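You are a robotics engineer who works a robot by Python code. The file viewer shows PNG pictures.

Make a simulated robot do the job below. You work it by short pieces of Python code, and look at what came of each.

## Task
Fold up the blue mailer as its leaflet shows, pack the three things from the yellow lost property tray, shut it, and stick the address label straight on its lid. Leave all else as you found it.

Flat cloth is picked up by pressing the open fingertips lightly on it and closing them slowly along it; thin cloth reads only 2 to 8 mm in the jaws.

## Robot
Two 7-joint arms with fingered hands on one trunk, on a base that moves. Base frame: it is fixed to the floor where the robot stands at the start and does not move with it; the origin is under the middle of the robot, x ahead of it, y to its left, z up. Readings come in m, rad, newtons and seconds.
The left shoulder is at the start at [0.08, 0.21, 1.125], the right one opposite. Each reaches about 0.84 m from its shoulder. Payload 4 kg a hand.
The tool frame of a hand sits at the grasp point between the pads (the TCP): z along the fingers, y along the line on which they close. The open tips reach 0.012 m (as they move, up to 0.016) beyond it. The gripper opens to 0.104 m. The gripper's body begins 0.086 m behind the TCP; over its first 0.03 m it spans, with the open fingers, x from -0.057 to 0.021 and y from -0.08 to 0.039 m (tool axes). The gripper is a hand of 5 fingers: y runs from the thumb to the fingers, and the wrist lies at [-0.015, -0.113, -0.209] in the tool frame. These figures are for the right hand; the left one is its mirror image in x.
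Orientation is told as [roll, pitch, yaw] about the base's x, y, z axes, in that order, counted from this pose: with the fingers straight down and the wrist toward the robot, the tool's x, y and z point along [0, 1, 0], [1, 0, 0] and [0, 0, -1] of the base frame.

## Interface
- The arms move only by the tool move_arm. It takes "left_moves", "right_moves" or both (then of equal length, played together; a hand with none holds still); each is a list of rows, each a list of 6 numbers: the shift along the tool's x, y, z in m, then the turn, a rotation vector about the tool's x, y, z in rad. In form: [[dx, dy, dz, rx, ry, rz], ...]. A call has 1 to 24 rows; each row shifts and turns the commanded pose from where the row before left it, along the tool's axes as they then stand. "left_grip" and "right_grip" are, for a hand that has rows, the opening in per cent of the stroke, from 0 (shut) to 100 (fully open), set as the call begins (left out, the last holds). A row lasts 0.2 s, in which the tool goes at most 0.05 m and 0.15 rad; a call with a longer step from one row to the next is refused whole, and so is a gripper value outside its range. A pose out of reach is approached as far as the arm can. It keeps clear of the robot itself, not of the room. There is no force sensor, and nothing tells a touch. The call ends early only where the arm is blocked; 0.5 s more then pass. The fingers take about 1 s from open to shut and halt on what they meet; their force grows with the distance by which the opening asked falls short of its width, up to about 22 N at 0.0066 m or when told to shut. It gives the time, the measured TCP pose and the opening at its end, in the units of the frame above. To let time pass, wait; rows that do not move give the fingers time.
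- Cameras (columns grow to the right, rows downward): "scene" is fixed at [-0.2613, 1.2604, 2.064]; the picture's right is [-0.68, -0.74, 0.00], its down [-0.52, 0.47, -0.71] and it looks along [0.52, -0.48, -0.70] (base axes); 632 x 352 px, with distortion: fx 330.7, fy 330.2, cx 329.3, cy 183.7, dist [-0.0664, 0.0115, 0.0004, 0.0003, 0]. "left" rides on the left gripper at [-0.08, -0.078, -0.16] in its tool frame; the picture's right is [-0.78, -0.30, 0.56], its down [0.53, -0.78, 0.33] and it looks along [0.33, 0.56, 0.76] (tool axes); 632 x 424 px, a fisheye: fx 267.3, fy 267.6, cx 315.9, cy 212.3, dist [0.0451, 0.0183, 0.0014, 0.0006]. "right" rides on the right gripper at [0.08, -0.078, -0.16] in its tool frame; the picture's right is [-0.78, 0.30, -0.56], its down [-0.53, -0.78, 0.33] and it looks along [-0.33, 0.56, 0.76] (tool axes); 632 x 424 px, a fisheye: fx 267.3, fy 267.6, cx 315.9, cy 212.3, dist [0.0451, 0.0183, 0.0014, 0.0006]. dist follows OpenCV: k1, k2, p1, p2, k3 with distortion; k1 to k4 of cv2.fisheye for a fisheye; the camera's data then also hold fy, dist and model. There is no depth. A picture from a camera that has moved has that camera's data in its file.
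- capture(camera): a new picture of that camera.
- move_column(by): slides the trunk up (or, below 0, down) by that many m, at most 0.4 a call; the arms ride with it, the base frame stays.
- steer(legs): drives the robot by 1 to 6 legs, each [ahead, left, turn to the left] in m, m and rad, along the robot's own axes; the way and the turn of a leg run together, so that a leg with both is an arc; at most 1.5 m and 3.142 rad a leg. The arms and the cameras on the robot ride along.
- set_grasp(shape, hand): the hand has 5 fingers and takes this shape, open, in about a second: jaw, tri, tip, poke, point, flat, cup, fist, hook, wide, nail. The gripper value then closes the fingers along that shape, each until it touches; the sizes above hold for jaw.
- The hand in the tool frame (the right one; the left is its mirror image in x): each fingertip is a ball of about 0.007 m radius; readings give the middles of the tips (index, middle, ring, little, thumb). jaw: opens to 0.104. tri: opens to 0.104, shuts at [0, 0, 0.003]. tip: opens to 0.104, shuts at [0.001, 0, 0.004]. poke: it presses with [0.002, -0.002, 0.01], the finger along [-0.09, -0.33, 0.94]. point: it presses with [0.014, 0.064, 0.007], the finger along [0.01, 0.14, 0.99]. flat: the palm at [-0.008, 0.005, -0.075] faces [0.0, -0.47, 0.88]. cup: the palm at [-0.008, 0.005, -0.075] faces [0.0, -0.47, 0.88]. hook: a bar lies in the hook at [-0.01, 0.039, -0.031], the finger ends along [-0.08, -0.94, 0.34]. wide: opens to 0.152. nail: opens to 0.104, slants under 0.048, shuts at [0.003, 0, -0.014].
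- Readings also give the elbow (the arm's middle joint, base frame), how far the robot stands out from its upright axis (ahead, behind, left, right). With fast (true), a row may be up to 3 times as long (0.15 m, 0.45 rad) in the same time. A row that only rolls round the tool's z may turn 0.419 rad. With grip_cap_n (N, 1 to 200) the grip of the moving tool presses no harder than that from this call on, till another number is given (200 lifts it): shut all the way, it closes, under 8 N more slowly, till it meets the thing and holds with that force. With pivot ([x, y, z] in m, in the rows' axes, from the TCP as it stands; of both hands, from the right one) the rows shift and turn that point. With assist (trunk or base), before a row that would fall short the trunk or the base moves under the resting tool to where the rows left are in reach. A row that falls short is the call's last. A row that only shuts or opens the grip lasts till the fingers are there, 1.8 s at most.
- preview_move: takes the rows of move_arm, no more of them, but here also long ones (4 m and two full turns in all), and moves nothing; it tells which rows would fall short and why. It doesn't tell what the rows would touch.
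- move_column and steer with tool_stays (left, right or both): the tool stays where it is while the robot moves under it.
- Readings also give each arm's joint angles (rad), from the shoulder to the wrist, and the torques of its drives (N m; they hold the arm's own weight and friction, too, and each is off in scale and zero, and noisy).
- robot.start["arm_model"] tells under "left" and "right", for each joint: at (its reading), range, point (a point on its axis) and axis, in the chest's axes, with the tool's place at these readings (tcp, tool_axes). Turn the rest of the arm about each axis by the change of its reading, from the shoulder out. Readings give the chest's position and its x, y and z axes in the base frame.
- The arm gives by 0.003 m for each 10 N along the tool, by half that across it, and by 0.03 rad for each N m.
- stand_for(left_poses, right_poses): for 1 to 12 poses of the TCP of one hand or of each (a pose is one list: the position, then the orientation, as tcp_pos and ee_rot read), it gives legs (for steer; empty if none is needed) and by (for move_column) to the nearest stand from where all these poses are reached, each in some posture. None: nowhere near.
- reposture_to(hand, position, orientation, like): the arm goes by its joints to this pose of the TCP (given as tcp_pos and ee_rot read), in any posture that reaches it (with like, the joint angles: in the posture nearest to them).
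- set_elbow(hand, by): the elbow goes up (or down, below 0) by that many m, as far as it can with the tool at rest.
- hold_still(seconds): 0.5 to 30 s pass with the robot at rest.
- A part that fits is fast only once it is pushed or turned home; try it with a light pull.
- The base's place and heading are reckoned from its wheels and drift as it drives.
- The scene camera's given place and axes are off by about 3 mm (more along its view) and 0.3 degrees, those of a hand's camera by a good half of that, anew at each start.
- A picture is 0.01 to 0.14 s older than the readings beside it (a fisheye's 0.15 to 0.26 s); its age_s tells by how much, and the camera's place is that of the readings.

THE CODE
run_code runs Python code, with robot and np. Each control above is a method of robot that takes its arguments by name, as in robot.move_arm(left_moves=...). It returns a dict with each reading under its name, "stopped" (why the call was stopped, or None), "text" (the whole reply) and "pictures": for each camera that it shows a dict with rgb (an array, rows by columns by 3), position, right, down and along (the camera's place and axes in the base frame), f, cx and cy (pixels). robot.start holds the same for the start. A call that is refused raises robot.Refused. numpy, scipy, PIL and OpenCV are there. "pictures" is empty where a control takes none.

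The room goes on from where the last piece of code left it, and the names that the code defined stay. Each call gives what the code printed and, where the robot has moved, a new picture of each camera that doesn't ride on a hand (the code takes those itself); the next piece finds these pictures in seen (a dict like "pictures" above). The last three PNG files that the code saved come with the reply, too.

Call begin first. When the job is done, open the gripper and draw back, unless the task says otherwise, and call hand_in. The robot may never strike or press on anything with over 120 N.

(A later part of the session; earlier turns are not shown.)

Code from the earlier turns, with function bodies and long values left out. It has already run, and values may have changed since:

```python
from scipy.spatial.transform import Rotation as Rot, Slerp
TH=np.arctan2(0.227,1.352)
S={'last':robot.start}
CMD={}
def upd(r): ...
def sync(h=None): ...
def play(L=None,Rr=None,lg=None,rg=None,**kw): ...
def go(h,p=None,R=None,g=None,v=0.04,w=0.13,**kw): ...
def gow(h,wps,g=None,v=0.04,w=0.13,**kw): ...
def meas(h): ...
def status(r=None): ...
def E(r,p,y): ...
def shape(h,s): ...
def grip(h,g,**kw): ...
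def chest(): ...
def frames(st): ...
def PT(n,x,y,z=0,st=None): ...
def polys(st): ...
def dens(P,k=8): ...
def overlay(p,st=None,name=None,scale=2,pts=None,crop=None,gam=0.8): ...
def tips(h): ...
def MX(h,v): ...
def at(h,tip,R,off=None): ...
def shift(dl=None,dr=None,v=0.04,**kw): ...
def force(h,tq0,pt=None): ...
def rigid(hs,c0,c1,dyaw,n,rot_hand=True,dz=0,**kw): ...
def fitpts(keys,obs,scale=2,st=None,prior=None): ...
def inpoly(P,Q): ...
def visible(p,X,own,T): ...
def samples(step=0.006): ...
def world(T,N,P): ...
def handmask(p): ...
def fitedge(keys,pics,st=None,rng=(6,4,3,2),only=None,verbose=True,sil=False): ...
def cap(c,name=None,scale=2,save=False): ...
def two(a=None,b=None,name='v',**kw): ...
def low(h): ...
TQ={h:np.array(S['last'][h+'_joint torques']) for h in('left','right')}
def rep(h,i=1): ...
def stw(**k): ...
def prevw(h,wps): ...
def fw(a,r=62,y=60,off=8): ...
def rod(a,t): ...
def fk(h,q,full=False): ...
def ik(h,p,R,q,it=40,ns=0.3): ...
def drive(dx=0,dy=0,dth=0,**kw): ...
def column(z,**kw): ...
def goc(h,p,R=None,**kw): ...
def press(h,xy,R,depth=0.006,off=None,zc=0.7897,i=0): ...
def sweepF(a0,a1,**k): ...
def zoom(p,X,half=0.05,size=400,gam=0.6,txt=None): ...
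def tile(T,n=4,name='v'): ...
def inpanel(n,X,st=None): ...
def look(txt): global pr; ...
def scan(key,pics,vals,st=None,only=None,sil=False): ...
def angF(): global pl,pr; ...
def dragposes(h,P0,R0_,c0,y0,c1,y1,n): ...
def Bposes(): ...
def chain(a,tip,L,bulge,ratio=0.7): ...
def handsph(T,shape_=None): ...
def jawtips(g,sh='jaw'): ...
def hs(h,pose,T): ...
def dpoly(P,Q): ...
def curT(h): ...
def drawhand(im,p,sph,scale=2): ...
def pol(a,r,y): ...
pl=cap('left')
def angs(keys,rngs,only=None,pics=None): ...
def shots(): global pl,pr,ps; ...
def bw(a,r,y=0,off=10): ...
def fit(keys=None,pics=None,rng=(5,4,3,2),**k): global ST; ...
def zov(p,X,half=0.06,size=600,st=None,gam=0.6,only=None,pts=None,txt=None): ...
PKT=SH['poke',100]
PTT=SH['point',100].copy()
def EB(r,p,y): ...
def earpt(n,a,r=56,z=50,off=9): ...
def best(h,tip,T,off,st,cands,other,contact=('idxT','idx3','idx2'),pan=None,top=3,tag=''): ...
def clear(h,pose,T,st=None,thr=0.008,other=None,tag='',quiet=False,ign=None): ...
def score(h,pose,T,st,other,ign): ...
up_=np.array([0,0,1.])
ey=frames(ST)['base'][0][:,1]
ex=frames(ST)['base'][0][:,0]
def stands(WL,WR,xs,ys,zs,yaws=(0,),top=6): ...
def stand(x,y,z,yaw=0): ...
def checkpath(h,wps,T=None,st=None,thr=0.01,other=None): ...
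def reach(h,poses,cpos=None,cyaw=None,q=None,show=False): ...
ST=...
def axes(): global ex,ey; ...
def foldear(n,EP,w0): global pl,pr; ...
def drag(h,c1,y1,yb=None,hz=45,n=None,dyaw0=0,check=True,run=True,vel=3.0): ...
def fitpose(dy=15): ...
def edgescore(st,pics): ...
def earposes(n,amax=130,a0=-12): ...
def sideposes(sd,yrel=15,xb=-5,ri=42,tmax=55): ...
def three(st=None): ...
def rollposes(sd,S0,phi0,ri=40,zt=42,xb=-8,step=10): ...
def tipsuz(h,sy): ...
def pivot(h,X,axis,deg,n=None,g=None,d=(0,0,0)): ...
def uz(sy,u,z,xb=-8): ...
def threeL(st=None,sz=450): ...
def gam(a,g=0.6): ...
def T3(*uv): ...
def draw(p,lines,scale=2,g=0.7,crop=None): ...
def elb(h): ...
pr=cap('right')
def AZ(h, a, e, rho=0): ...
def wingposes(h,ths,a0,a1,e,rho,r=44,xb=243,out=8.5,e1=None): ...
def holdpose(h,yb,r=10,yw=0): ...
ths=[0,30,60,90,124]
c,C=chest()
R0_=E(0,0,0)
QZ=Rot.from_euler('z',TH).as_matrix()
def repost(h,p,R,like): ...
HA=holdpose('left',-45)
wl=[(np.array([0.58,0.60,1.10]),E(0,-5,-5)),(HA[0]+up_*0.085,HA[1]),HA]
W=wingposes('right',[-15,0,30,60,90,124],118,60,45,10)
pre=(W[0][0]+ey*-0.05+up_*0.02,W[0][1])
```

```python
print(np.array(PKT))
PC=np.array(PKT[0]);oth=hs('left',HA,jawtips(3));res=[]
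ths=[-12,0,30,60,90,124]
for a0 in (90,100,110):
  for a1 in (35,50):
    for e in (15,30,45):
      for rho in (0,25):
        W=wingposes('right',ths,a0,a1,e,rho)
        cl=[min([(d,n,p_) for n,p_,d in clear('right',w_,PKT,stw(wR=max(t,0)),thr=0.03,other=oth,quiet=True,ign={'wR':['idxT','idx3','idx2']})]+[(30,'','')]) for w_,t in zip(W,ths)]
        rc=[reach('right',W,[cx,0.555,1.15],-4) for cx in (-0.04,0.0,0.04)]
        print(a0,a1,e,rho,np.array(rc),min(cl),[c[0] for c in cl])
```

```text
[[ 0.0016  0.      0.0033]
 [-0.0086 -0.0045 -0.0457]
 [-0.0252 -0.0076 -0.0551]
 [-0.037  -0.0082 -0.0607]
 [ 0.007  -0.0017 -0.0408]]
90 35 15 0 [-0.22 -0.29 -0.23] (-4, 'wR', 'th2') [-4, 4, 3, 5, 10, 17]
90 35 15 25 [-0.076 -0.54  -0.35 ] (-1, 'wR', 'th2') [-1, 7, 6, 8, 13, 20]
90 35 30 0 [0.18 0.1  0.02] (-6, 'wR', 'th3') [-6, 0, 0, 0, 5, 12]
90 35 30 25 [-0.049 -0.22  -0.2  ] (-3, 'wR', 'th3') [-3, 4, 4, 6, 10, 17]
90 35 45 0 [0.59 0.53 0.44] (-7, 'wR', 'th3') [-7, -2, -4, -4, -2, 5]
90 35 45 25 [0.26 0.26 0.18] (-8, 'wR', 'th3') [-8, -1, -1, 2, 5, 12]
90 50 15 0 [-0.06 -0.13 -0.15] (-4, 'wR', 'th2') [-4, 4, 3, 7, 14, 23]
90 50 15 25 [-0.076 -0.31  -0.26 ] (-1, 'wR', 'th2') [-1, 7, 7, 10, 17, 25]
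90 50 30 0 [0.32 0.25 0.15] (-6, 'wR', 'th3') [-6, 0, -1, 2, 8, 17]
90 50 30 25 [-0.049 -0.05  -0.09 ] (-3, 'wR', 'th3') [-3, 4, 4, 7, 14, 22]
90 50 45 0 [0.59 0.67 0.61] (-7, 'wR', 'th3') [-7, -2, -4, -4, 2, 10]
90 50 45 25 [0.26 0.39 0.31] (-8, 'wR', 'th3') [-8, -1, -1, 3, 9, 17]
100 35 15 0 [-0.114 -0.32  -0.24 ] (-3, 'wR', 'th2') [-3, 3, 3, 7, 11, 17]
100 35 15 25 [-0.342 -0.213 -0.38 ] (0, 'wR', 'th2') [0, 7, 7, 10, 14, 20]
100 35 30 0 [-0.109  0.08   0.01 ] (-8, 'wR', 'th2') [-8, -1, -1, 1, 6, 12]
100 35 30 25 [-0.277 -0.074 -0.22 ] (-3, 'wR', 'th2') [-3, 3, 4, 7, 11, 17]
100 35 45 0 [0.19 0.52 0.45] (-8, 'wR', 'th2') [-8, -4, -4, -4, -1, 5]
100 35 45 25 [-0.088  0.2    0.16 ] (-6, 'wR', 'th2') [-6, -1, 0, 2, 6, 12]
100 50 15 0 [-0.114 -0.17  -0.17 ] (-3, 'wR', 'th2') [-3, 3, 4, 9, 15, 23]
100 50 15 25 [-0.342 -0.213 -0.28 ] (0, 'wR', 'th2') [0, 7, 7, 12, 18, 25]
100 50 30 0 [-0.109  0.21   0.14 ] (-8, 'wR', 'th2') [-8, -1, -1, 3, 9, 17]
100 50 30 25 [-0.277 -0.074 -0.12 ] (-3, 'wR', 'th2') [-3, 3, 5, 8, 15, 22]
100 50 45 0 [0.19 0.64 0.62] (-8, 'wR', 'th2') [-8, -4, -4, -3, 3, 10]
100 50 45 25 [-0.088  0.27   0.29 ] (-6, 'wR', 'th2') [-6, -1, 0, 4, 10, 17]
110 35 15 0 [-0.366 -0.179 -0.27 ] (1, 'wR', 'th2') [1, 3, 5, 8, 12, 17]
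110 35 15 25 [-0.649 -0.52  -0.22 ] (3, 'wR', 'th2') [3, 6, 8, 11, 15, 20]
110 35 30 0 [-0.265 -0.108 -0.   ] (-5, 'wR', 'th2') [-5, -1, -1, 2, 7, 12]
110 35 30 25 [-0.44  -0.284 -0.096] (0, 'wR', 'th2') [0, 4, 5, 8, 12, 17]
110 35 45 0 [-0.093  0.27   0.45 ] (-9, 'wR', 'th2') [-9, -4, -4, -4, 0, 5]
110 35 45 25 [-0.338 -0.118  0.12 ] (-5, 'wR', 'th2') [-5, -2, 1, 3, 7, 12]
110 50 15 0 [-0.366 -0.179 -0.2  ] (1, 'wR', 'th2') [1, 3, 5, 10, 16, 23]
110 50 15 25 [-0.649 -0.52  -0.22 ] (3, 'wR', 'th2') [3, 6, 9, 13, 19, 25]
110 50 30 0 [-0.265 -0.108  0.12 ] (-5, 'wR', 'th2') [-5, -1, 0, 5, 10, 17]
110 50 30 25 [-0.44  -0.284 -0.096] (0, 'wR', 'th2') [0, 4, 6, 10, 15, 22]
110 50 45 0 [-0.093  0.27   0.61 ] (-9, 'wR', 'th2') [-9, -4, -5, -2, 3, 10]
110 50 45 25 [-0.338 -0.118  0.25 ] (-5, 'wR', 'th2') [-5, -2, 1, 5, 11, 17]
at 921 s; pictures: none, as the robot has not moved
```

```python
res=[]
for nm,T,ig in (('point',PTT,['idxT','idx3']),('poke',PKT,['idxT','idx3'])):
  PC=np.array(T[0])
  for a0 in ((100,110,120) if nm=='point' else (80,90,100)):
    for e in (25,35,45,55):
      for rho in (0,20,40):
        for r_,xb in ((46,245),(48,256)):
          W=wingposes('right',[-8,0,25],a0,55,e,rho,r=r_,xb=xb)
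          cl=[min([(d,n,p_) for n,p_,d in clear('right',w_,T,stw(wR=max(t,0)),thr=0.03,other=oth,quiet=True,ign={'wR':ig})]+[(30,'','')]) for w_,t in zip(W,[-8,0,25])]
          if min(cl)[0]<1: continue
          rc=[reach('right',W,[cx,0.5,1.15],-4) for cx in (0.0,0.05)]
          if max(rc)>0.25: print(nm,a0,e,rho,r_,xb,np.array(rc),cl)
```

```text
point 100 25 20 48 256 [0.43 0.34] [(6, 'wR', 'idx2'), (1, 'wR', 'idx2'), (6, 'wR', 'idx2')]
point 100 25 40 46 245 [-0.102  0.33 ] [(7, 'wR', 'idx2'), (1, 'wR', 'idx2'), (6, 'wR', 'idx2')]
point 100 25 40 48 256 [-0.08  0.34] [(7, 'wR', 'idx2'), (2, 'wR', 'idx2'), (7, 'wR', 'idx2')]
point 100 35 40 48 256 [0.14 0.49] [(7, 'wR', 'idx2'), (1, 'wR', 'idx2'), (6, 'wR', 'idx2')]
point 110 25 0 46 245 [0.63 0.6 ] [(7, 'wR', 'thT'), (2, 'wR', 'idx2'), (7, 'wR', 'idx2')]
point 110 25 0 48 256 [0.63 0.63] [(9, 'wR', 'thT'), (3, 'wR', 'idx2'), (7, 'wR', 'idx2')]
point 110 25 20 46 245 [0.01 0.45] [(9, 'wR', 'idx2'), (3, 'wR', 'idx2'), (8, 'wR', 'idx2')]
point 110 25 20 48 256 [0.08 0.48] [(10, 'wR', 'idx2'), (4, 'wR', 'idx2'), (8, 'wR', 'idx2')]
point 110 35 0 46 245 [0.69 0.71] [(5, 'wR', 'thT'), (1, 'wR', 'idx2'), (6, 'wR', 'idx2')]
point 110 35 0 48 256 [0.68 0.71] [(7, 'wR', 'thT'), (2, 'wR', 'idx2'), (6, 'wR', 'idx2')]
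point 110 35 20 46 245 [0.3  0.58] [(8, 'wR', 'idx2'), (2, 'wR', 'idx2'), (6, 'wR', 'idx2')]
point 110 35 20 48 256 [0.32 0.57] [(9, 'wR', 'idx2'), (3, 'wR', 'idx2'), (7, 'wR', 'idx2')]
point 110 45 20 46 245 [0.49 0.64] [(7, 'wR', 'thT'), (1, 'wR', 'idx2'), (5, 'wR', 'idx2')]
point 110 45 20 48 256 [0.49 0.63] [(8, 'wR', 'idx2'), (1, 'wR', 'idx2'), (5, 'wR', 'idx2')]
point 110 45 40 46 245 [-0.212  0.35 ] [(9, 'wR', 'idx2'), (2, 'wR', 'idx2'), (6, 'wR', 'idx2')]
point 110 45 40 48 256 [-0.206  0.37 ] [(9, 'wR', 'idx2'), (2, 'wR', 'idx2'), (6, 'wR', 'idx2')]
point 110 55 40 46 245 [-0.111  0.49 ] [(8, 'wR', 'idx2'), (1, 'wR', 'idx2'), (5, 'wR', 'idx2')]
point 110 55 40 48 256 [-0.107  0.48 ] [(8, 'wR', 'idx2'), (2, 'wR', 'idx2'), (5, 'wR', 'idx2')]
point 120 25 0 46 245 [-0.005  0.48 ] [(8, 'wR', 'thT'), (5, 'wR', 'idx2'), (9, 'wR', 'idx2')]
point 120 25 0 48 256 [0.02 0.47] [(10, 'wR', 'thT'), (6, 'wR', 'idx2'), (9, 'wR', 'idx2')]
point 120 35 0 46 245 [0.33 0.55] [(6, 'wR', 'thT'), (4, 'wR', 'idx2'), (8, 'wR', 'idx2')]
point 120 35 0 48 256 [0.33 0.54] [(9, 'wR', 'thT'), (5, 'wR', 'idx2'), (8, 'wR', 'idx2')]
point 120 35 20 46 245 [-0.216  0.31 ] [(11, 'wR', 'thT'), (5, 'wR', 'idx2'), (9, 'wR', 'idx2')]
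point 120 35 20 48 256 [-0.211  0.33 ] [(12, 'wR', 'idx2'), (6, 'wR', 'idx2'), (9, 'wR', 'idx2')]
point 120 45 0 46 245 [0.53 0.62] [(4, 'wR', 'thT'), (3, 'wR', 'idx2'), (6, 'wR', 'idx2')]
point 120 45 0 48 256 [0.53 0.61] [(8, 'wR', 'thT'), (3, 'wR', 'idx2'), (6, 'wR', 'idx2')]
point 120 45 20 46 245 [-0.13  0.46] [(9, 'wR', 'thT'), (4, 'wR', 'idx2'), (7, 'wR', 'idx2')]
point 120 45 20 48 256 [-0.125  0.45 ] [(11, 'wR', 'idx2'), (4, 'wR', 'idx2'), (7, 'wR', 'idx2')]
point 120 55 0 46 245 [0.66 0.68] [(2, 'wR', 'thT'), (1, 'wR', 'idx2'), (4, 'wR', 'idx2')]
point 120 55 0 48 256 [0.64 0.67] [(7, 'wR', 'thT'), (2, 'wR', 'idx2'), (5, 'wR', 'idx2')]
point 120 55 20 46 245 [0.09 0.54] [(7, 'wR', 'thT'), (2, 'wR', 'idx2'), (5, 'wR', 'idx2')]
point 120 55 20 48 256 [0.09 0.52] [(9, 'wR', 'thT'), (3, 'wR', 'idx2'), (6, 'wR', 'idx2')]
poke 80 25 0 48 256 [0.62 0.51] [(3, 'wR', 'th3'), (3, 'wR', 'idx2'), (7, 'wR', 'th2')]
poke 80 25 20 46 245 [0.42 0.34] [(1, 'wR', 'th3'), (2, 'wR', 'idx2'), (6, 'wR', 'th3')]
poke 80 25 20 48 256 [0.45 0.37] [(3, 'wR', 'th3'), (2, 'wR', 'idx2'), (8, 'wR', 'idx2')]
poke 80 35 0 48 256 [0.76 0.68] [(5, 'wR', 'th2'), (3, 'wR', 'idx2'), (7, 'wR', 'th2')]
poke 80 35 20 48 256 [0.65 0.57] [(3, 'wR', 'th3'), (2, 'wR', 'idx2'), (7, 'wR', 'th2')]
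poke 80 35 40 48 256 [0.52 0.45] [(3, 'wR', 'th3'), (1, 'wR', 'idx2'), (5, 'wR', 'idx2')]
poke 80 45 0 48 256 [0.88 0.84] [(5, 'wR', 'th2'), (4, 'wR', 'idx2'), (8, 'wR', 'idx2')]
poke 80 45 20 48 256 [0.81 0.75] [(5, 'wR', 'th2'), (3, 'wR', 'idx2'), (7, 'wR', 'idx2')]
poke 80 45 40 48 256 [0.71 0.66] [(3, 'wR', 'th3'), (2, 'wR', 'idx2'), (5, 'wR', 'idx2')]
poke 80 55 0 48 256 [0.89 0.83] [(4, 'wR', 'th2'), (4, 'wR', 'idx2'), (2, 'other:cam', 'cam')]
poke 80 55 20 48 256 [0.93 0.91] [(5, 'wR', 'th2'), (4, 'wR', 'idx2'), (6, 'wR', 'idx2')]
poke 80 55 40 48 256 [0.87 0.85] [(4, 'wR', 'th2'), (2, 'wR', 'idx2'), (4, 'wR', 'idx2')]
poke 90 25 0 48 256 [0.65 0.58] [(2, 'wR', 'th2'), (6, 'wR', 'idx2'), (6, 'wR', 'th2')]
poke 90 25 20 46 245 [0.48 0.38] [(2, 'wR', 'th3'), (5, 'wR', 'idx2'), (6, 'wR', 'th2')]
poke 90 25 20 48 256 [0.51 0.41] [(3, 'wR', 'th2'), (5, 'wR', 'idx2'), (8, 'wR', 'th2')]
poke 90 25 40 46 245 [0.34 0.32] [(4, 'wR', 'th2'), (3, 'wR', 'idx2'), (8, 'wR', 'idx2')]
poke 90 25 40 48 256 [0.37 0.34] [(5, 'wR', 'th2'), (3, 'wR', 'idx2'), (8, 'wR', 'idx2')]
poke 90 35 0 48 256 [0.8  0.76] [(4, 'wR', 'th2'), (6, 'wR', 'idx2'), (7, 'wR', 'th2')]
poke 90 35 20 48 256 [0.66 0.6 ] [(2, 'wR', 'th2'), (5, 'wR', 'idx2'), (7, 'wR', 'th2')]
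poke 90 35 40 46 245 [0.49 0.48] [(2, 'wR', 'th3'), (3, 'wR', 'idx2'), (7, 'wR', 'idx2')]
poke 90 35 40 48 256 [0.5 0.5] [(4, 'wR', 'th2'), (3, 'wR', 'idx2'), (7, 'wR', 'idx2')]
poke 90 45 0 48 256 [0.92 0.9 ] [(5, 'wR', 'th2'), (6, 'wR', 'idx2'), (8, 'wR', 'th2')]
poke 90 45 20 48 256 [0.82 0.79] [(3, 'wR', 'th2'), (5, 'wR', 'idx2'), (7, 'wR', 'th2')]
poke 90 45 40 48 256 [0.6  0.68] [(2, 'wR', 'th2'), (3, 'wR', 'idx2'), (6, 'wR', 'idx2')]
poke 90 55 0 48 256 [0.92 0.88] [(5, 'wR', 'th2'), (6, 'wR', 'idx2'), (9, 'wR', 'idx2')]
poke 90 55 20 48 256 [0.89 0.94] [(4, 'wR', 'th2'), (5, 'wR', 'idx2'), (7, 'wR', 'idx2')]
poke 90 55 40 48 256 [0.67 0.86] [(3, 'wR', 'th2'), (3, 'wR', 'idx2'), (5, 'wR', 'idx2')]
poke 100 25 0 48 256 [0.57 0.64] [(3, 'wR', 'th2'), (7, 'wR', 'th2'), (7, 'wR', 'th2')]
poke 100 25 20 46 245 [0.27 0.47] [(1, 'wR', 'th2'), (6, 'wR', 'th3'), (7, 'wR', 'th2')]
poke 100 25 20 48 256 [0.29 0.49] [(3, 'wR', 'th2'), (8, 'wR', 'idx2'), (9, 'wR', 'th2')]
poke 100 25 40 46 245 [-0.197  0.41 ] [(4, 'wR', 'th2'), (6, 'wR', 'idx2'), (9, 'wR', 'th2')]
poke 100 25 40 48 256 [-0.189  0.44 ] [(6, 'wR', 'th2'), (6, 'wR', 'idx2'), (10, 'wR', 'idx2')]
poke 100 35 0 48 256 [0.67 0.8 ] [(4, 'wR', 'th2'), (7, 'wR', 'th2'), (7, 'wR', 'th2')]
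poke 100 35 20 48 256 [0.44 0.65] [(2, 'wR', 'th2'), (7, 'wR', 'th2'), (7, 'wR', 'th2')]
poke 100 35 40 46 245 [-0.094  0.55 ] [(3, 'wR', 'th2'), (5, 'wR', 'idx2'), (8, 'wR', 'th2')]
poke 100 35 40 48 256 [-0.083  0.57 ] [(4, 'wR', 'th2'), (5, 'wR', 'idx2'), (8, 'wR', 'idx2')]
poke 100 45 0 48 256 [0.75 0.87] [(5, 'wR', 'th2'), (8, 'wR', 'idx2'), (7, 'wR', 'th2')]
poke 100 45 20 48 256 [0.56 0.81] [(2, 'wR', 'th2'), (7, 'wR', 'idx2'), (6, 'wR', 'th2')]
poke 100 45 40 48 256 [0.1  0.65] [(3, 'wR', 'th2'), (5, 'wR', 'idx2'), (7, 'wR', 'idx2')]
poke 100 55 0 48 256 [0.82 0.86] [(5, 'wR', 'th2'), (8, 'wR', 'idx2'), (8, 'wR', 'th2')]
poke 100 55 20 48 256 [0.65 0.84] [(4, 'wR', 'th2'), (6, 'wR', 'idx2'), (7, 'wR', 'th2')]
poke 100 55 40 48 256 [0.3 0.7] [(2, 'wR', 'th2'), (4, 'wR', 'idx2'), (6, 'wR', 'idx2')]
at 921 s; pictures: none, as the robot has not moved
```

```python
PC=np.array(PTT[0])
stand(0.03,0.50,1.15,-3.5);shots();fit(['x','y','yaw','lid'],[pr],rng=(8,5,3,2));STR=dict(ST);fit(['x','y','yaw','lid'],[pl]);STL=dict(ST);axes()
def WP(h,ths): return wingposes(h,ths,112,58,35,5,r=47,xb=252,e1=45)
HA=holdpose('left',-40)
wl=[(np.array([0.60,0.56,1.11]),E(0,-5,-5)),(HA[0]+up_*0.08,HA[1]),HA]
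checkpath('left',wl,T=jawtips(35),thr=0.02);prevw('left',wl)
ST.update(STR);W=WP('right',[-10,0,30,60,90,124]);pre=(W[0][0]-ey*0.035+ex*0.004,W[0][1])
wr=[(pre[0]-ex*0.08-ey*0.02+up_*0.02,pre[1]),pre,W[0]]
checkpath('right',wr,thr=0.03);prevw('right',wr+W)
for w_,t in zip(W,[-10,0,30,60,90,124]): clear('right',w_,PTT,stw(wR=max(t,0)),thr=0.02,other=hs('left',HA,jawtips(3)),ign={'wR':['idxT','idx3']},tag=t)
ST.update(STL)
gow('left',wl[:1],g=35);goc('left',*wl[1]);go('left',*HA,v=0.02);status();pl=cap('left');overlay(pl,name='v');None
```

```text
chest [0.0305 0.4971 1.1513] -3.5
edge {'x': 0.5909, 'y': 0.5208, 'yaw': -2.6, 'lid': -1.9} n 484 med 0.41
edge {'x': 0.5917, 'y': 0.5213, 'yaw': -2.8, 'lid': -1.3} n 407 med 0.25
left path {'tuck': ('idxT', 13, 12), 'lid': ('idxT', 18, 15)}
left every row is in reach
right path {'wR': ('idx2', 3, 16)}
right every row is in reach
-10 wR-thT:6
0 wR-idx2:2
30 wR-idx2:7
60 wR-idx2:11
90 wR-idx2:14
124 wR-idx2:16
  L [0.6801 0.4774 1.0129] rpy [-0.1 -0.1 -2.6] err [ 2.2  0.3 -1.3] 0.2 jaw 0.035 q [ 0.1   1.48 -1.08  1.07  0.74 -1.51  0.81]
  R [0.5095 0.2586 0.9995] rpy [ 21.9 -20.6 -13. ] err [ 0.2 -0.3 -0.1] 0.3 point 0.0001 q [ 1.35  1.25 -1.44  2.2   0.72 -0.99  1.14]
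at 927 s; pictures: scene, v.png
```

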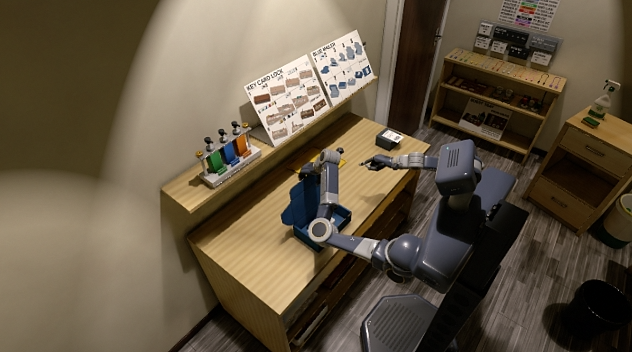

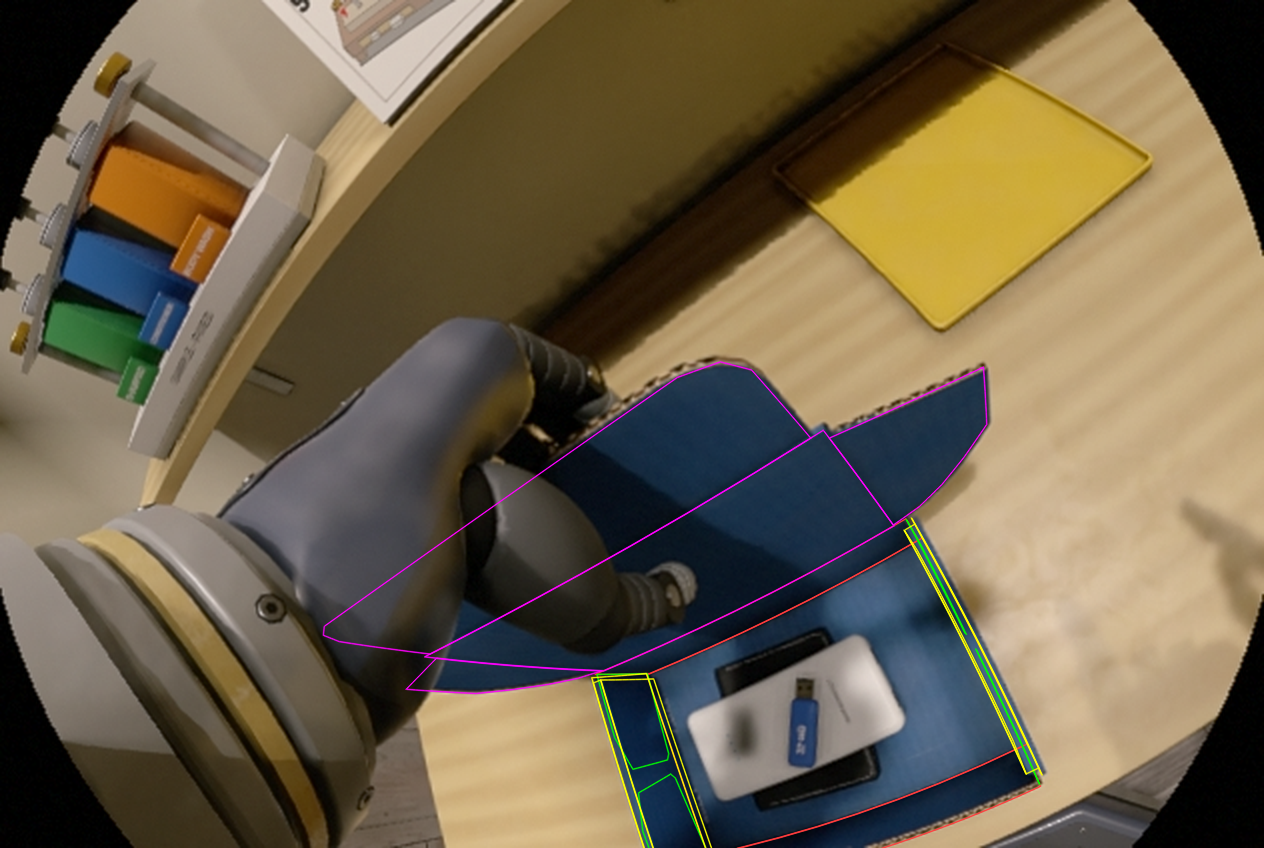

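```python
TQ['left']=np.array(S['last']['left_joint torques'])
grip('left',0,grip_cap_n=200);go('left',CMD['left'][0]-up_*0.005,v=0.004);rep('left');print(S['last']['left_finger_gap'])
pl=cap('left');fit(['x','y','yaw','lid','tuck'],[pl]);axes()
W=WP('right',[-10]);pre=(W[0][0]-ey*0.035+ex*0.004,W[0][1])
gow('right',[(pre[0]-ex*0.08-ey*0.02+up_*0.02,pre[1])]);goc('right',*pre);go('right',*W[0],v=0.012);TQ['right']=np.array(S['last']['right_joint torques'])
p0=cap('left')
play(Rr=WP('right',np.arange(-7,46,4.)));rep('right',0);rep('left');shots()
def wingang(n,pics,lo=0,hi=135):
    v=np.arange(lo,hi,1.);sc=[edgescore(stw(**{n:a}),pics,only=[n]) for a in v];k=int(np.argmax(sc));return v[k]
ST['wR']=42;two()
```

```text
l cmd [0.678  0.4771 1.0092] err [ 1.6 -0.   3.7] tipz [1009.4 1010.1 1012.7 1024.9 1010.1] F [0.1 2.  7.1]
0.0
edge {'x': 0.5935, 'y': 0.5197, 'yaw': -2.5, 'lid': 0.1, 'tuck': -0.0} n 343 med 0.54
r cmd [0.5819 0.357  0.9453] err [ 1.  -2.2 -0.2] tipz [960.  973.8 964.3 957.6 977. ] F [-7.1 -5.3  5.4]
l cmd [0.678  0.4771 1.0092] err [ 0.8 -1.1  4.1] tipz [1009.2 1009.2 1013.3 1024.8 1010.5] F [-1.3  1.6  6.8]
at 939 s; pictures: scene, v.png
```

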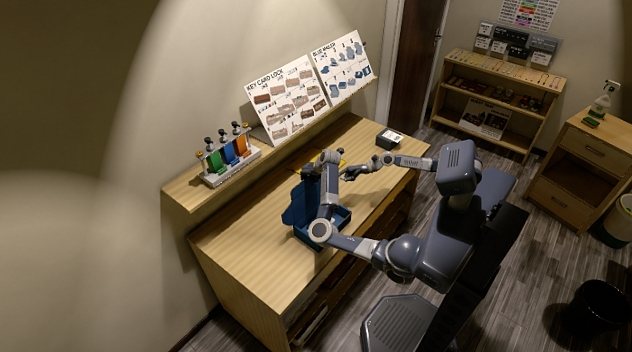

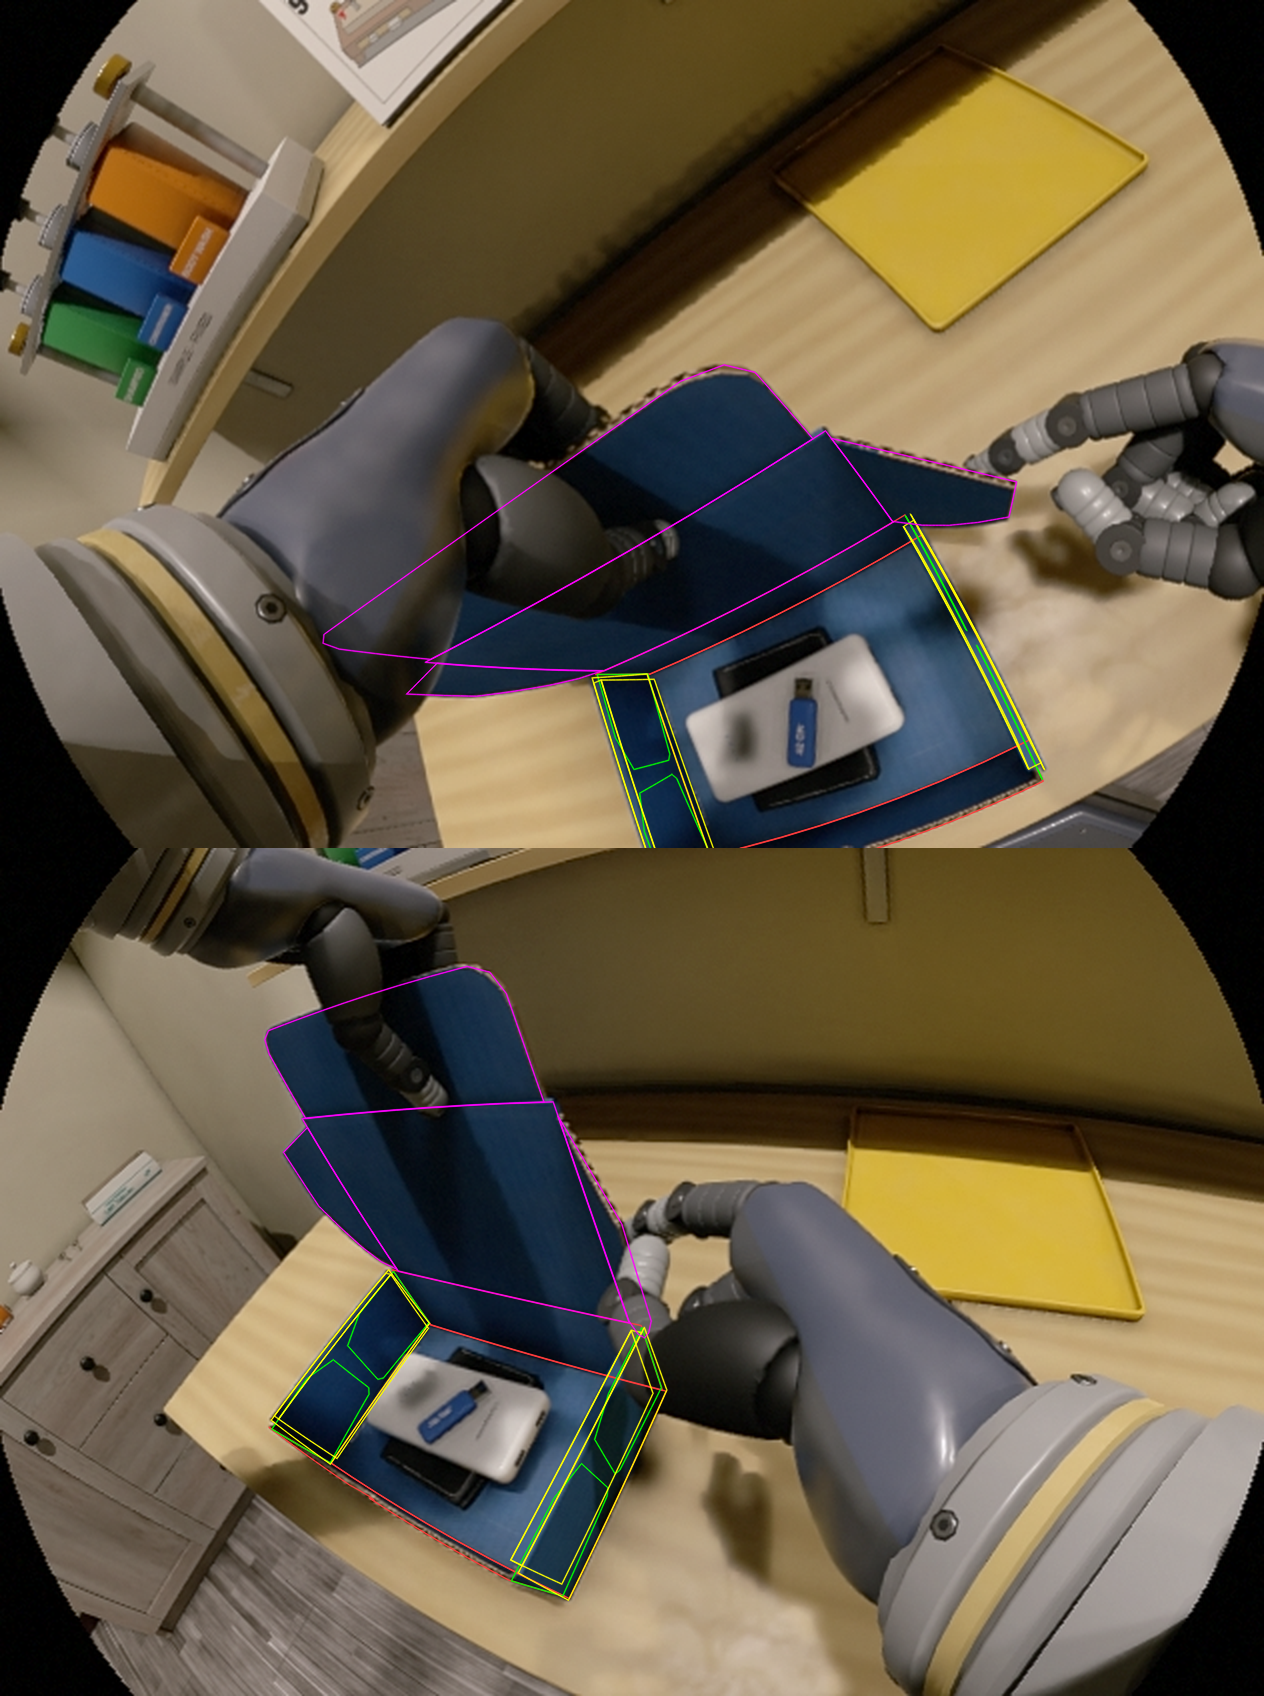

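```python
play(Rr=WP('right',np.arange(49,90,4.)));shots();angs(['wR'],[(70,105)],pics=[pl]);print(inpanel('wR',tips('right')[0]));a=overlay(pl,scale=1)
if ST['wR']>80:
    play(Rr=WP('right',np.arange(92,125,4.)));shots();angs(['wR'],[(100,135)],pics=[pl]);print(inpanel('wR',tips('right')[0]));b=overlay(pl,scale=1);c=overlay(pr,scale=1)
    play(Rr=WP('right',np.arange(120,69,-5.)));shots();angs(['wR'],[(60,110)],pics=[pl]);d=overlay(pl,scale=1)
    tile([a,b,c,d],2)
else: tile([a],1)
```

```text
{'wR': 82.0}
[ 251.7588 -157.0291   -4.9373]
{'wR': 119.0}
[ 251.6507 -157.1521   -6.8758]
{'wR': 79.0}
at 948 s; pictures: scene, v.png
```

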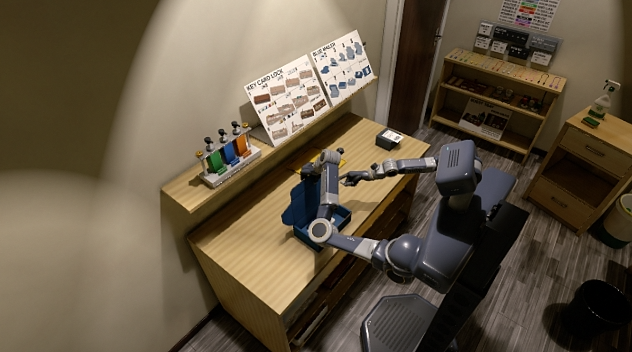

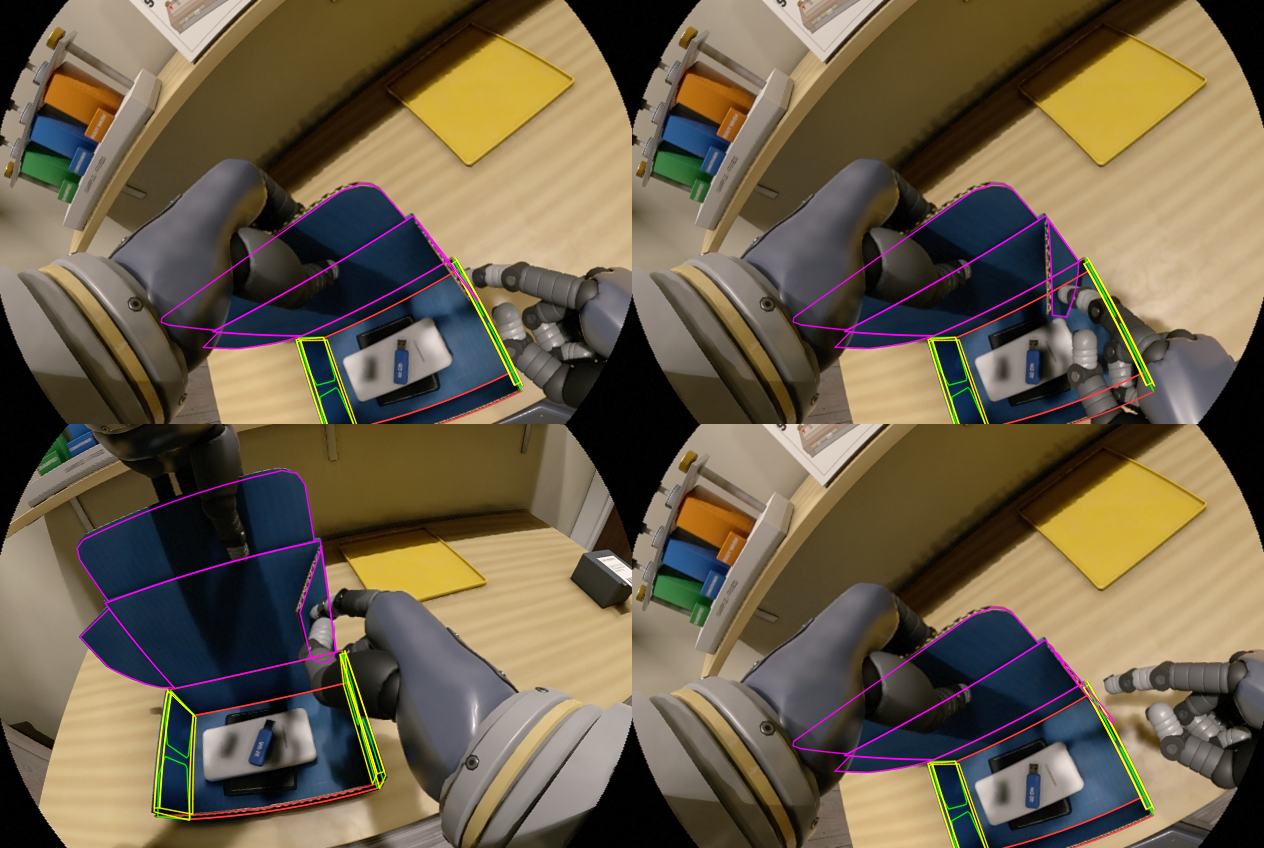

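```python
old=dict(ST);fit(['x','y','yaw','lid','wR'],[pl],rng=(3,2,2));w0=ST['wR'];ST.update({k:old[k] for k in('x','y','yaw','lid')})
play(Rr=WP('right',np.r_[np.arange(75,130,5.),132,135]));shots();angs(['wR'],[(110,150)],pics=[pl]);b=overlay(pl,scale=1)
play(Rr=WP('right',np.arange(130,74,-5.)));shots();angs(['wR'],[(60,110)],pics=[pl]);fit(['x','y','yaw','lid','wR'],[pl],rng=(3,2,2))
X=PT('wR',230,-140);tile([zov(pl,X,0.07,600),zov(pr,X,0.1,600)],2)
```

```text
edge {'x': 0.5932, 'y': 0.5197, 'yaw': -2.4, 'lid': -0.2, 'wR': 80.3} n 325 med 0.51
{'wR': 132.0}
{'wR': 94.0}
edge {'x': 0.5937, 'y': 0.5192, 'yaw': -2.5, 'lid': 0.0, 'wR': 94.2} n 318 med 0.51
at 955 s; pictures: scene, v.png
```

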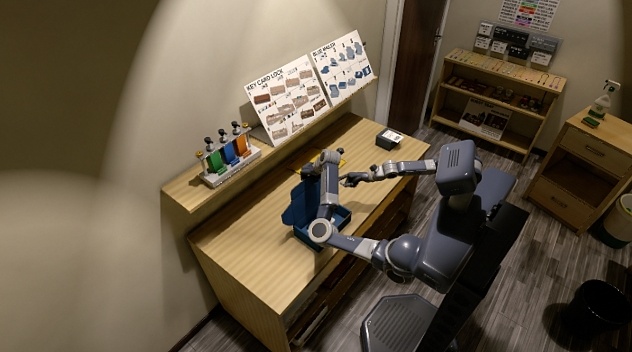

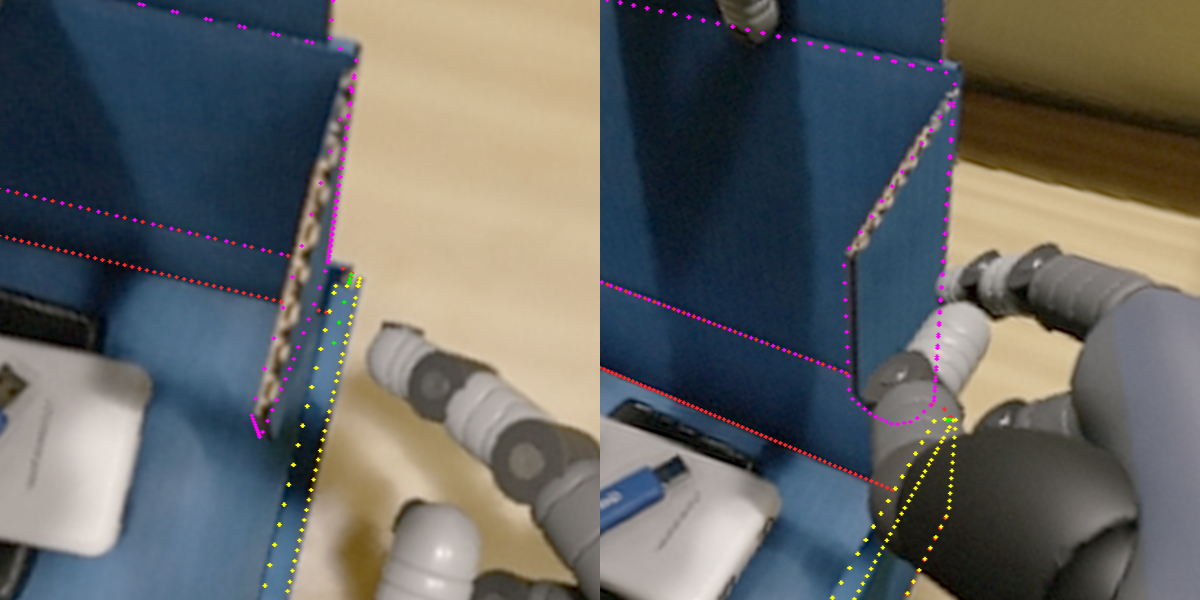

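```python
ST['wR']=92.5
go('right',CMD['right'][0]-ey*0.05-ex*0.05+up_*0.02)
go('left',CMD['left'][0]+up_*0.005,v=0.004);grip('left',35);go('left',CMD['left'][0]+up_*0.085,v=0.025);sync()
gow('left',[(np.array([0.58,0.58,1.11]),E(0,-5,-5)),(np.array([0.50,0.68,1.04]),AZ('left',40,60,45))])
go('right',[0.50,0.27,1.03],E(0,-10,10));shape('right','jaw');grip('right',35);shape('left','point');print(curT('left'))
stand(0.03,0.592,1.15,-3);shots();fit(['x','y','yaw','lid'],[pl],rng=(8,5,3,2));STL=dict(ST);fit(['x','y','yaw','lid'],[pr]);STR=dict(ST);axes();status()
HA=holdpose('right',40)
wr=[(np.array([0.59,0.48,1.11]),E(0,-5,0)),(HA[0]+up_*0.08,HA[1]),HA]
checkpath('right',wr,T=jawtips(35),thr=0.02);prevw('right',wr)
W=WP('left',[-10,0,30,60,90,132]);pre=(W[0][0]+ey*0.035+ex*0.004,W[0][1])
wl=[(pre[0]-ex*0.08+ey*0.02+up_*0.02,pre[1]),pre,W[0]]
checkpath('left',wl,thr=0.03);prevw('left',wl+W)
two()
```

```text
[[ 0.0133  0.0659 -0.0021]
 [-0.0093 -0.008  -0.0518]
 [-0.0247 -0.011  -0.0596]
 [-0.0366 -0.0098 -0.062 ]
 [ 0.0192  0.0322 -0.0271]]
chest [0.0305 0.5927 1.1467] -3.5
edge {'x': 0.5916, 'y': 0.5209, 'yaw': -2.7, 'lid': 0.6} n 230 med 0.15
edge {'x': 0.5935, 'y': 0.5226, 'yaw': -2.3, 'lid': -0.3} n 512 med 0.51
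  L [0.5033 0.7723 1.0402] rpy [-22.3 -20.6   6.5] err [ 0.7 -1.4  0.8] 0.0 point 0.096 q [ 1.18  0.89 -0.97  2.31  0.77 -1.45  0.81]
  R [0.5022 0.3629 1.0303] rpy [ -0.1 -10.1   9.9] err [-0.1 -0.9 -1.4] 0.2 jaw 0.0365 q [ 1.2   1.77 -1.39  2.06  1.28 -1.    0.8 ]
right path {'tuck': ('idxT', 14, 16), 'lid': ('idxT', 17, 19)}
right every row is in reach
left path {'wL': ('thT', 6, 16)}
left every row is in reach
at 970 s; pictures: scene, v.png
```

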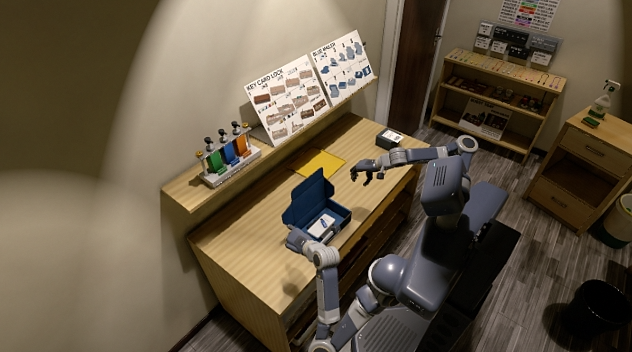

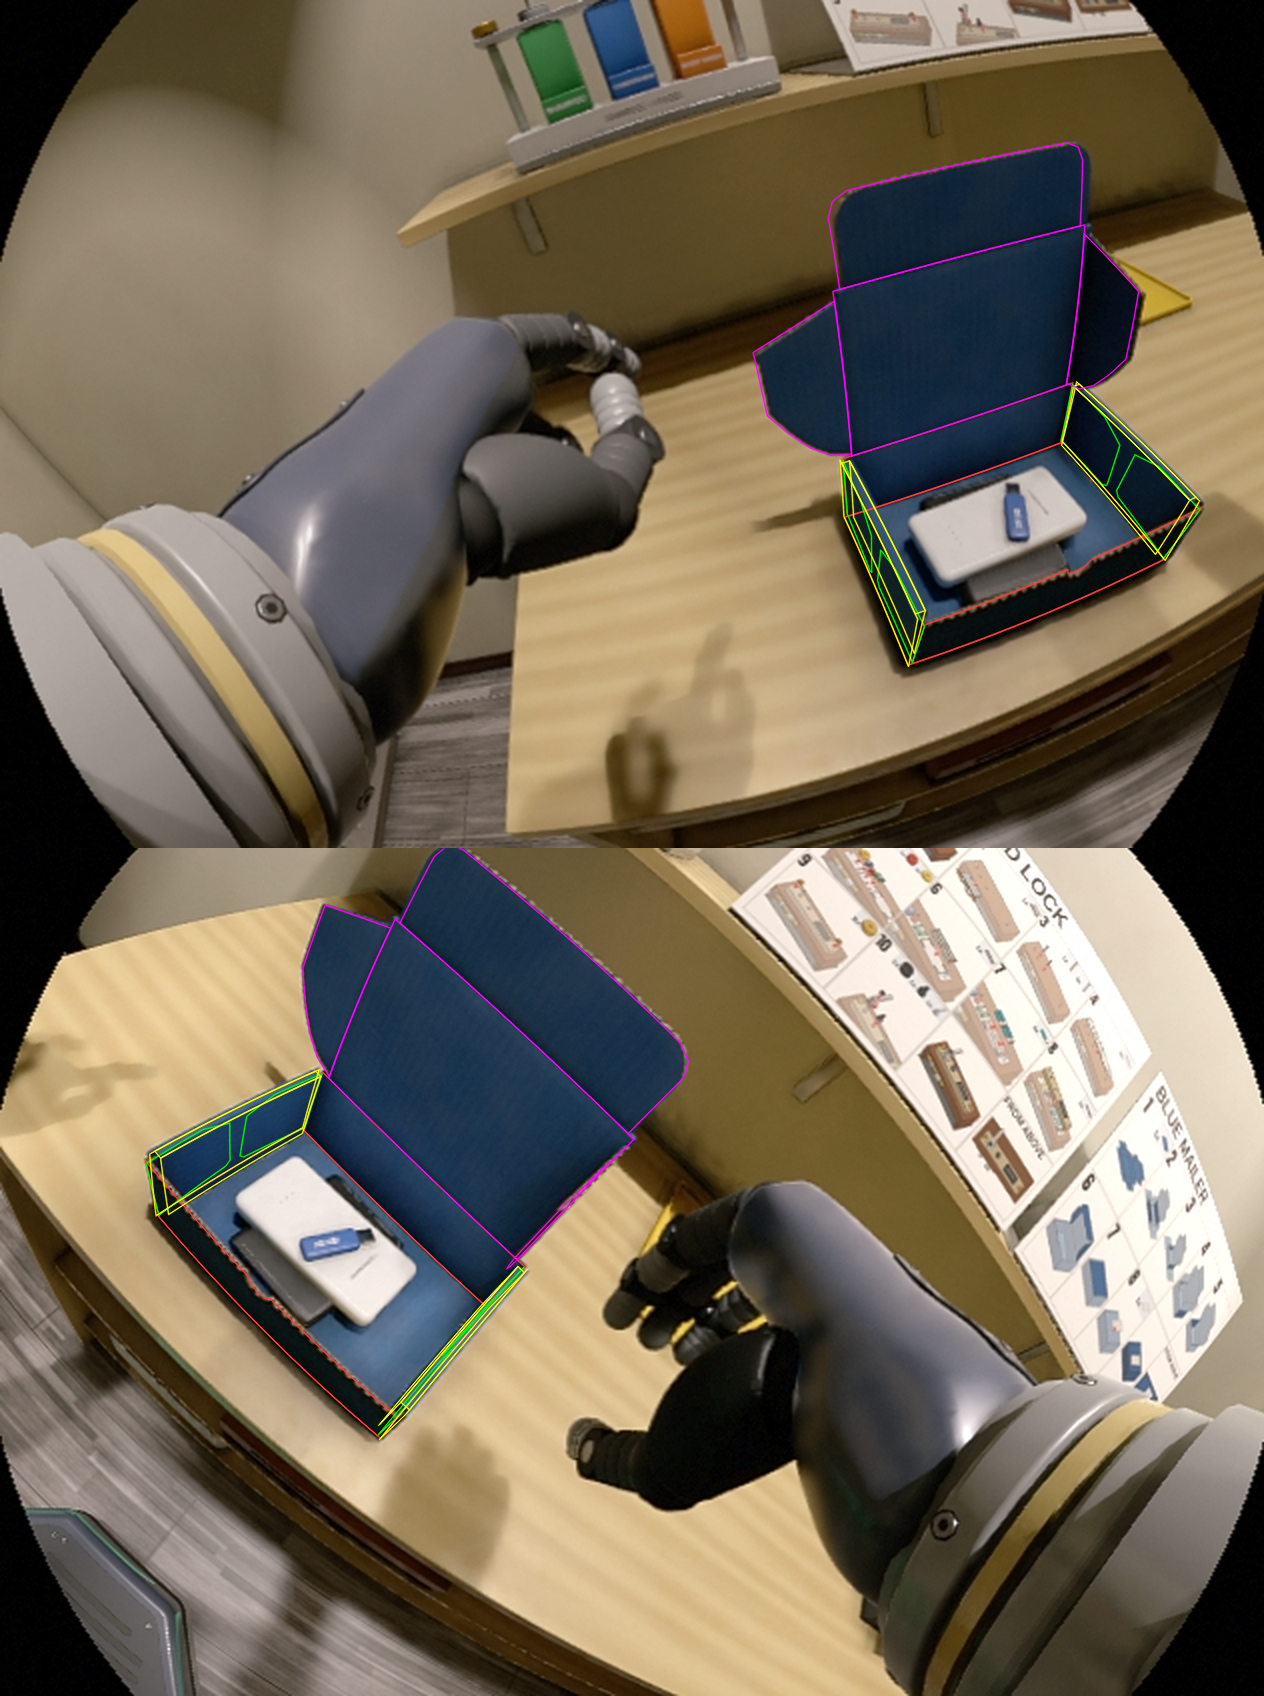

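```python
gow('right',wr[:1]);goc('right',*wr[1]);go('right',*HA,v=0.02);TQ['right']=np.array(S['last']['right_joint torques'])
grip('right',0);go('right',CMD['right'][0]-up_*0.005,v=0.004);rep('right')
pr=cap('right');fit(['x','y','yaw','lid','tuck'],[pr]);STR=dict(ST);pl=cap('left');fit(['x','y','yaw','lid'],[pl]);STL=dict(ST)
for k in ('x','y','yaw','lid'): ST[k]=(STL[k]+STR[k])/2
axes();PC=curT('left')[0];STM=dict(ST)
W=WP('left',[-10]);pre=(W[0][0]+ey*0.035+ex*0.004,W[0][1])
gow('left',[(pre[0]-ex*0.08+ey*0.02+up_*0.02,pre[1])]);goc('left',*pre);go('left',*W[0],v=0.012)
play(L=WP('left',np.arange(-7,46,4.)));shots();ST.update(STR);angs(['wL'],[(10,70)],pics=[pr]);a=overlay(pr,scale=1);w1=ST['wL'];ST.update(STM)
T=[a]
if w1>33:
    play(L=WP('left',np.arange(49,90,4.)));shots();ST.update(STR);angs(['wL'],[(60,110)],pics=[pr]);T+=[overlay(pr,scale=1),overlay(pl,scale=1)]
tile(T,2)
```

```text
r cmd [0.6806 0.5592 1.0093] err [-0.2 -1.7  4.7] tipz [1010.1 1011.6 1014.3 1026.  1011. ] F [ 0.2 -0.1  7.1]
edge {'x': 0.5937, 'y': 0.5226, 'yaw': -2.5, 'lid': -0.3, 'tuck': 0.9} n 281 med 0.4
edge {'x': 0.5928, 'y': 0.52, 'yaw': -2.7, 'lid': -0.2} n 241 med 0.23
{'wL': 42.0}
{'wL': 83.0}
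at 990 s; pictures: scene, v.png
```

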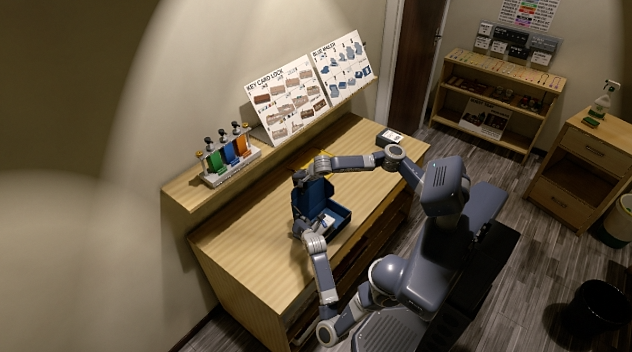

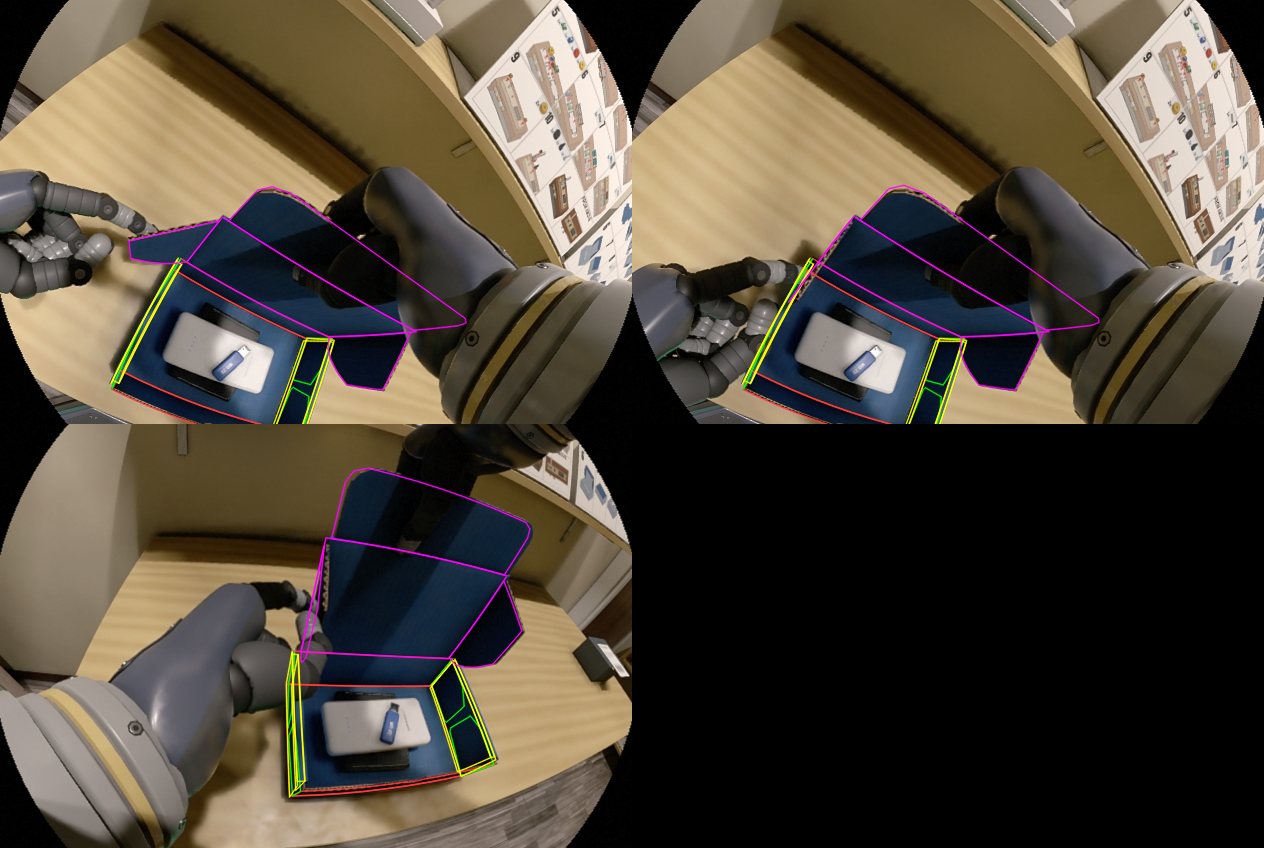

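```python
def sweepL(mx):
    global ST
    ST.update(STM);cur=S.get('wcur',89)
    play(L=WP('left',np.r_[np.arange(cur+3,mx-1,4.),mx]));shots();ST.update(STR);angs(['wL'],[(105,150)],pics=[pr]);ST.update(STM)
    play(L=WP('left',np.arange(mx-5,72,-5.)));S['wcur']=76;shots();ST.update(STR);ST['wL']=90
    X=PT('wL',230,140);tile([zov(pr,X,0.07,600),zov(pl,X,0.1,600,st={**STL,'wL':90})],2)
sweepL(128)
```

```text
{'wL': 112.0}
at 996 s; pictures: scene, v.png
```

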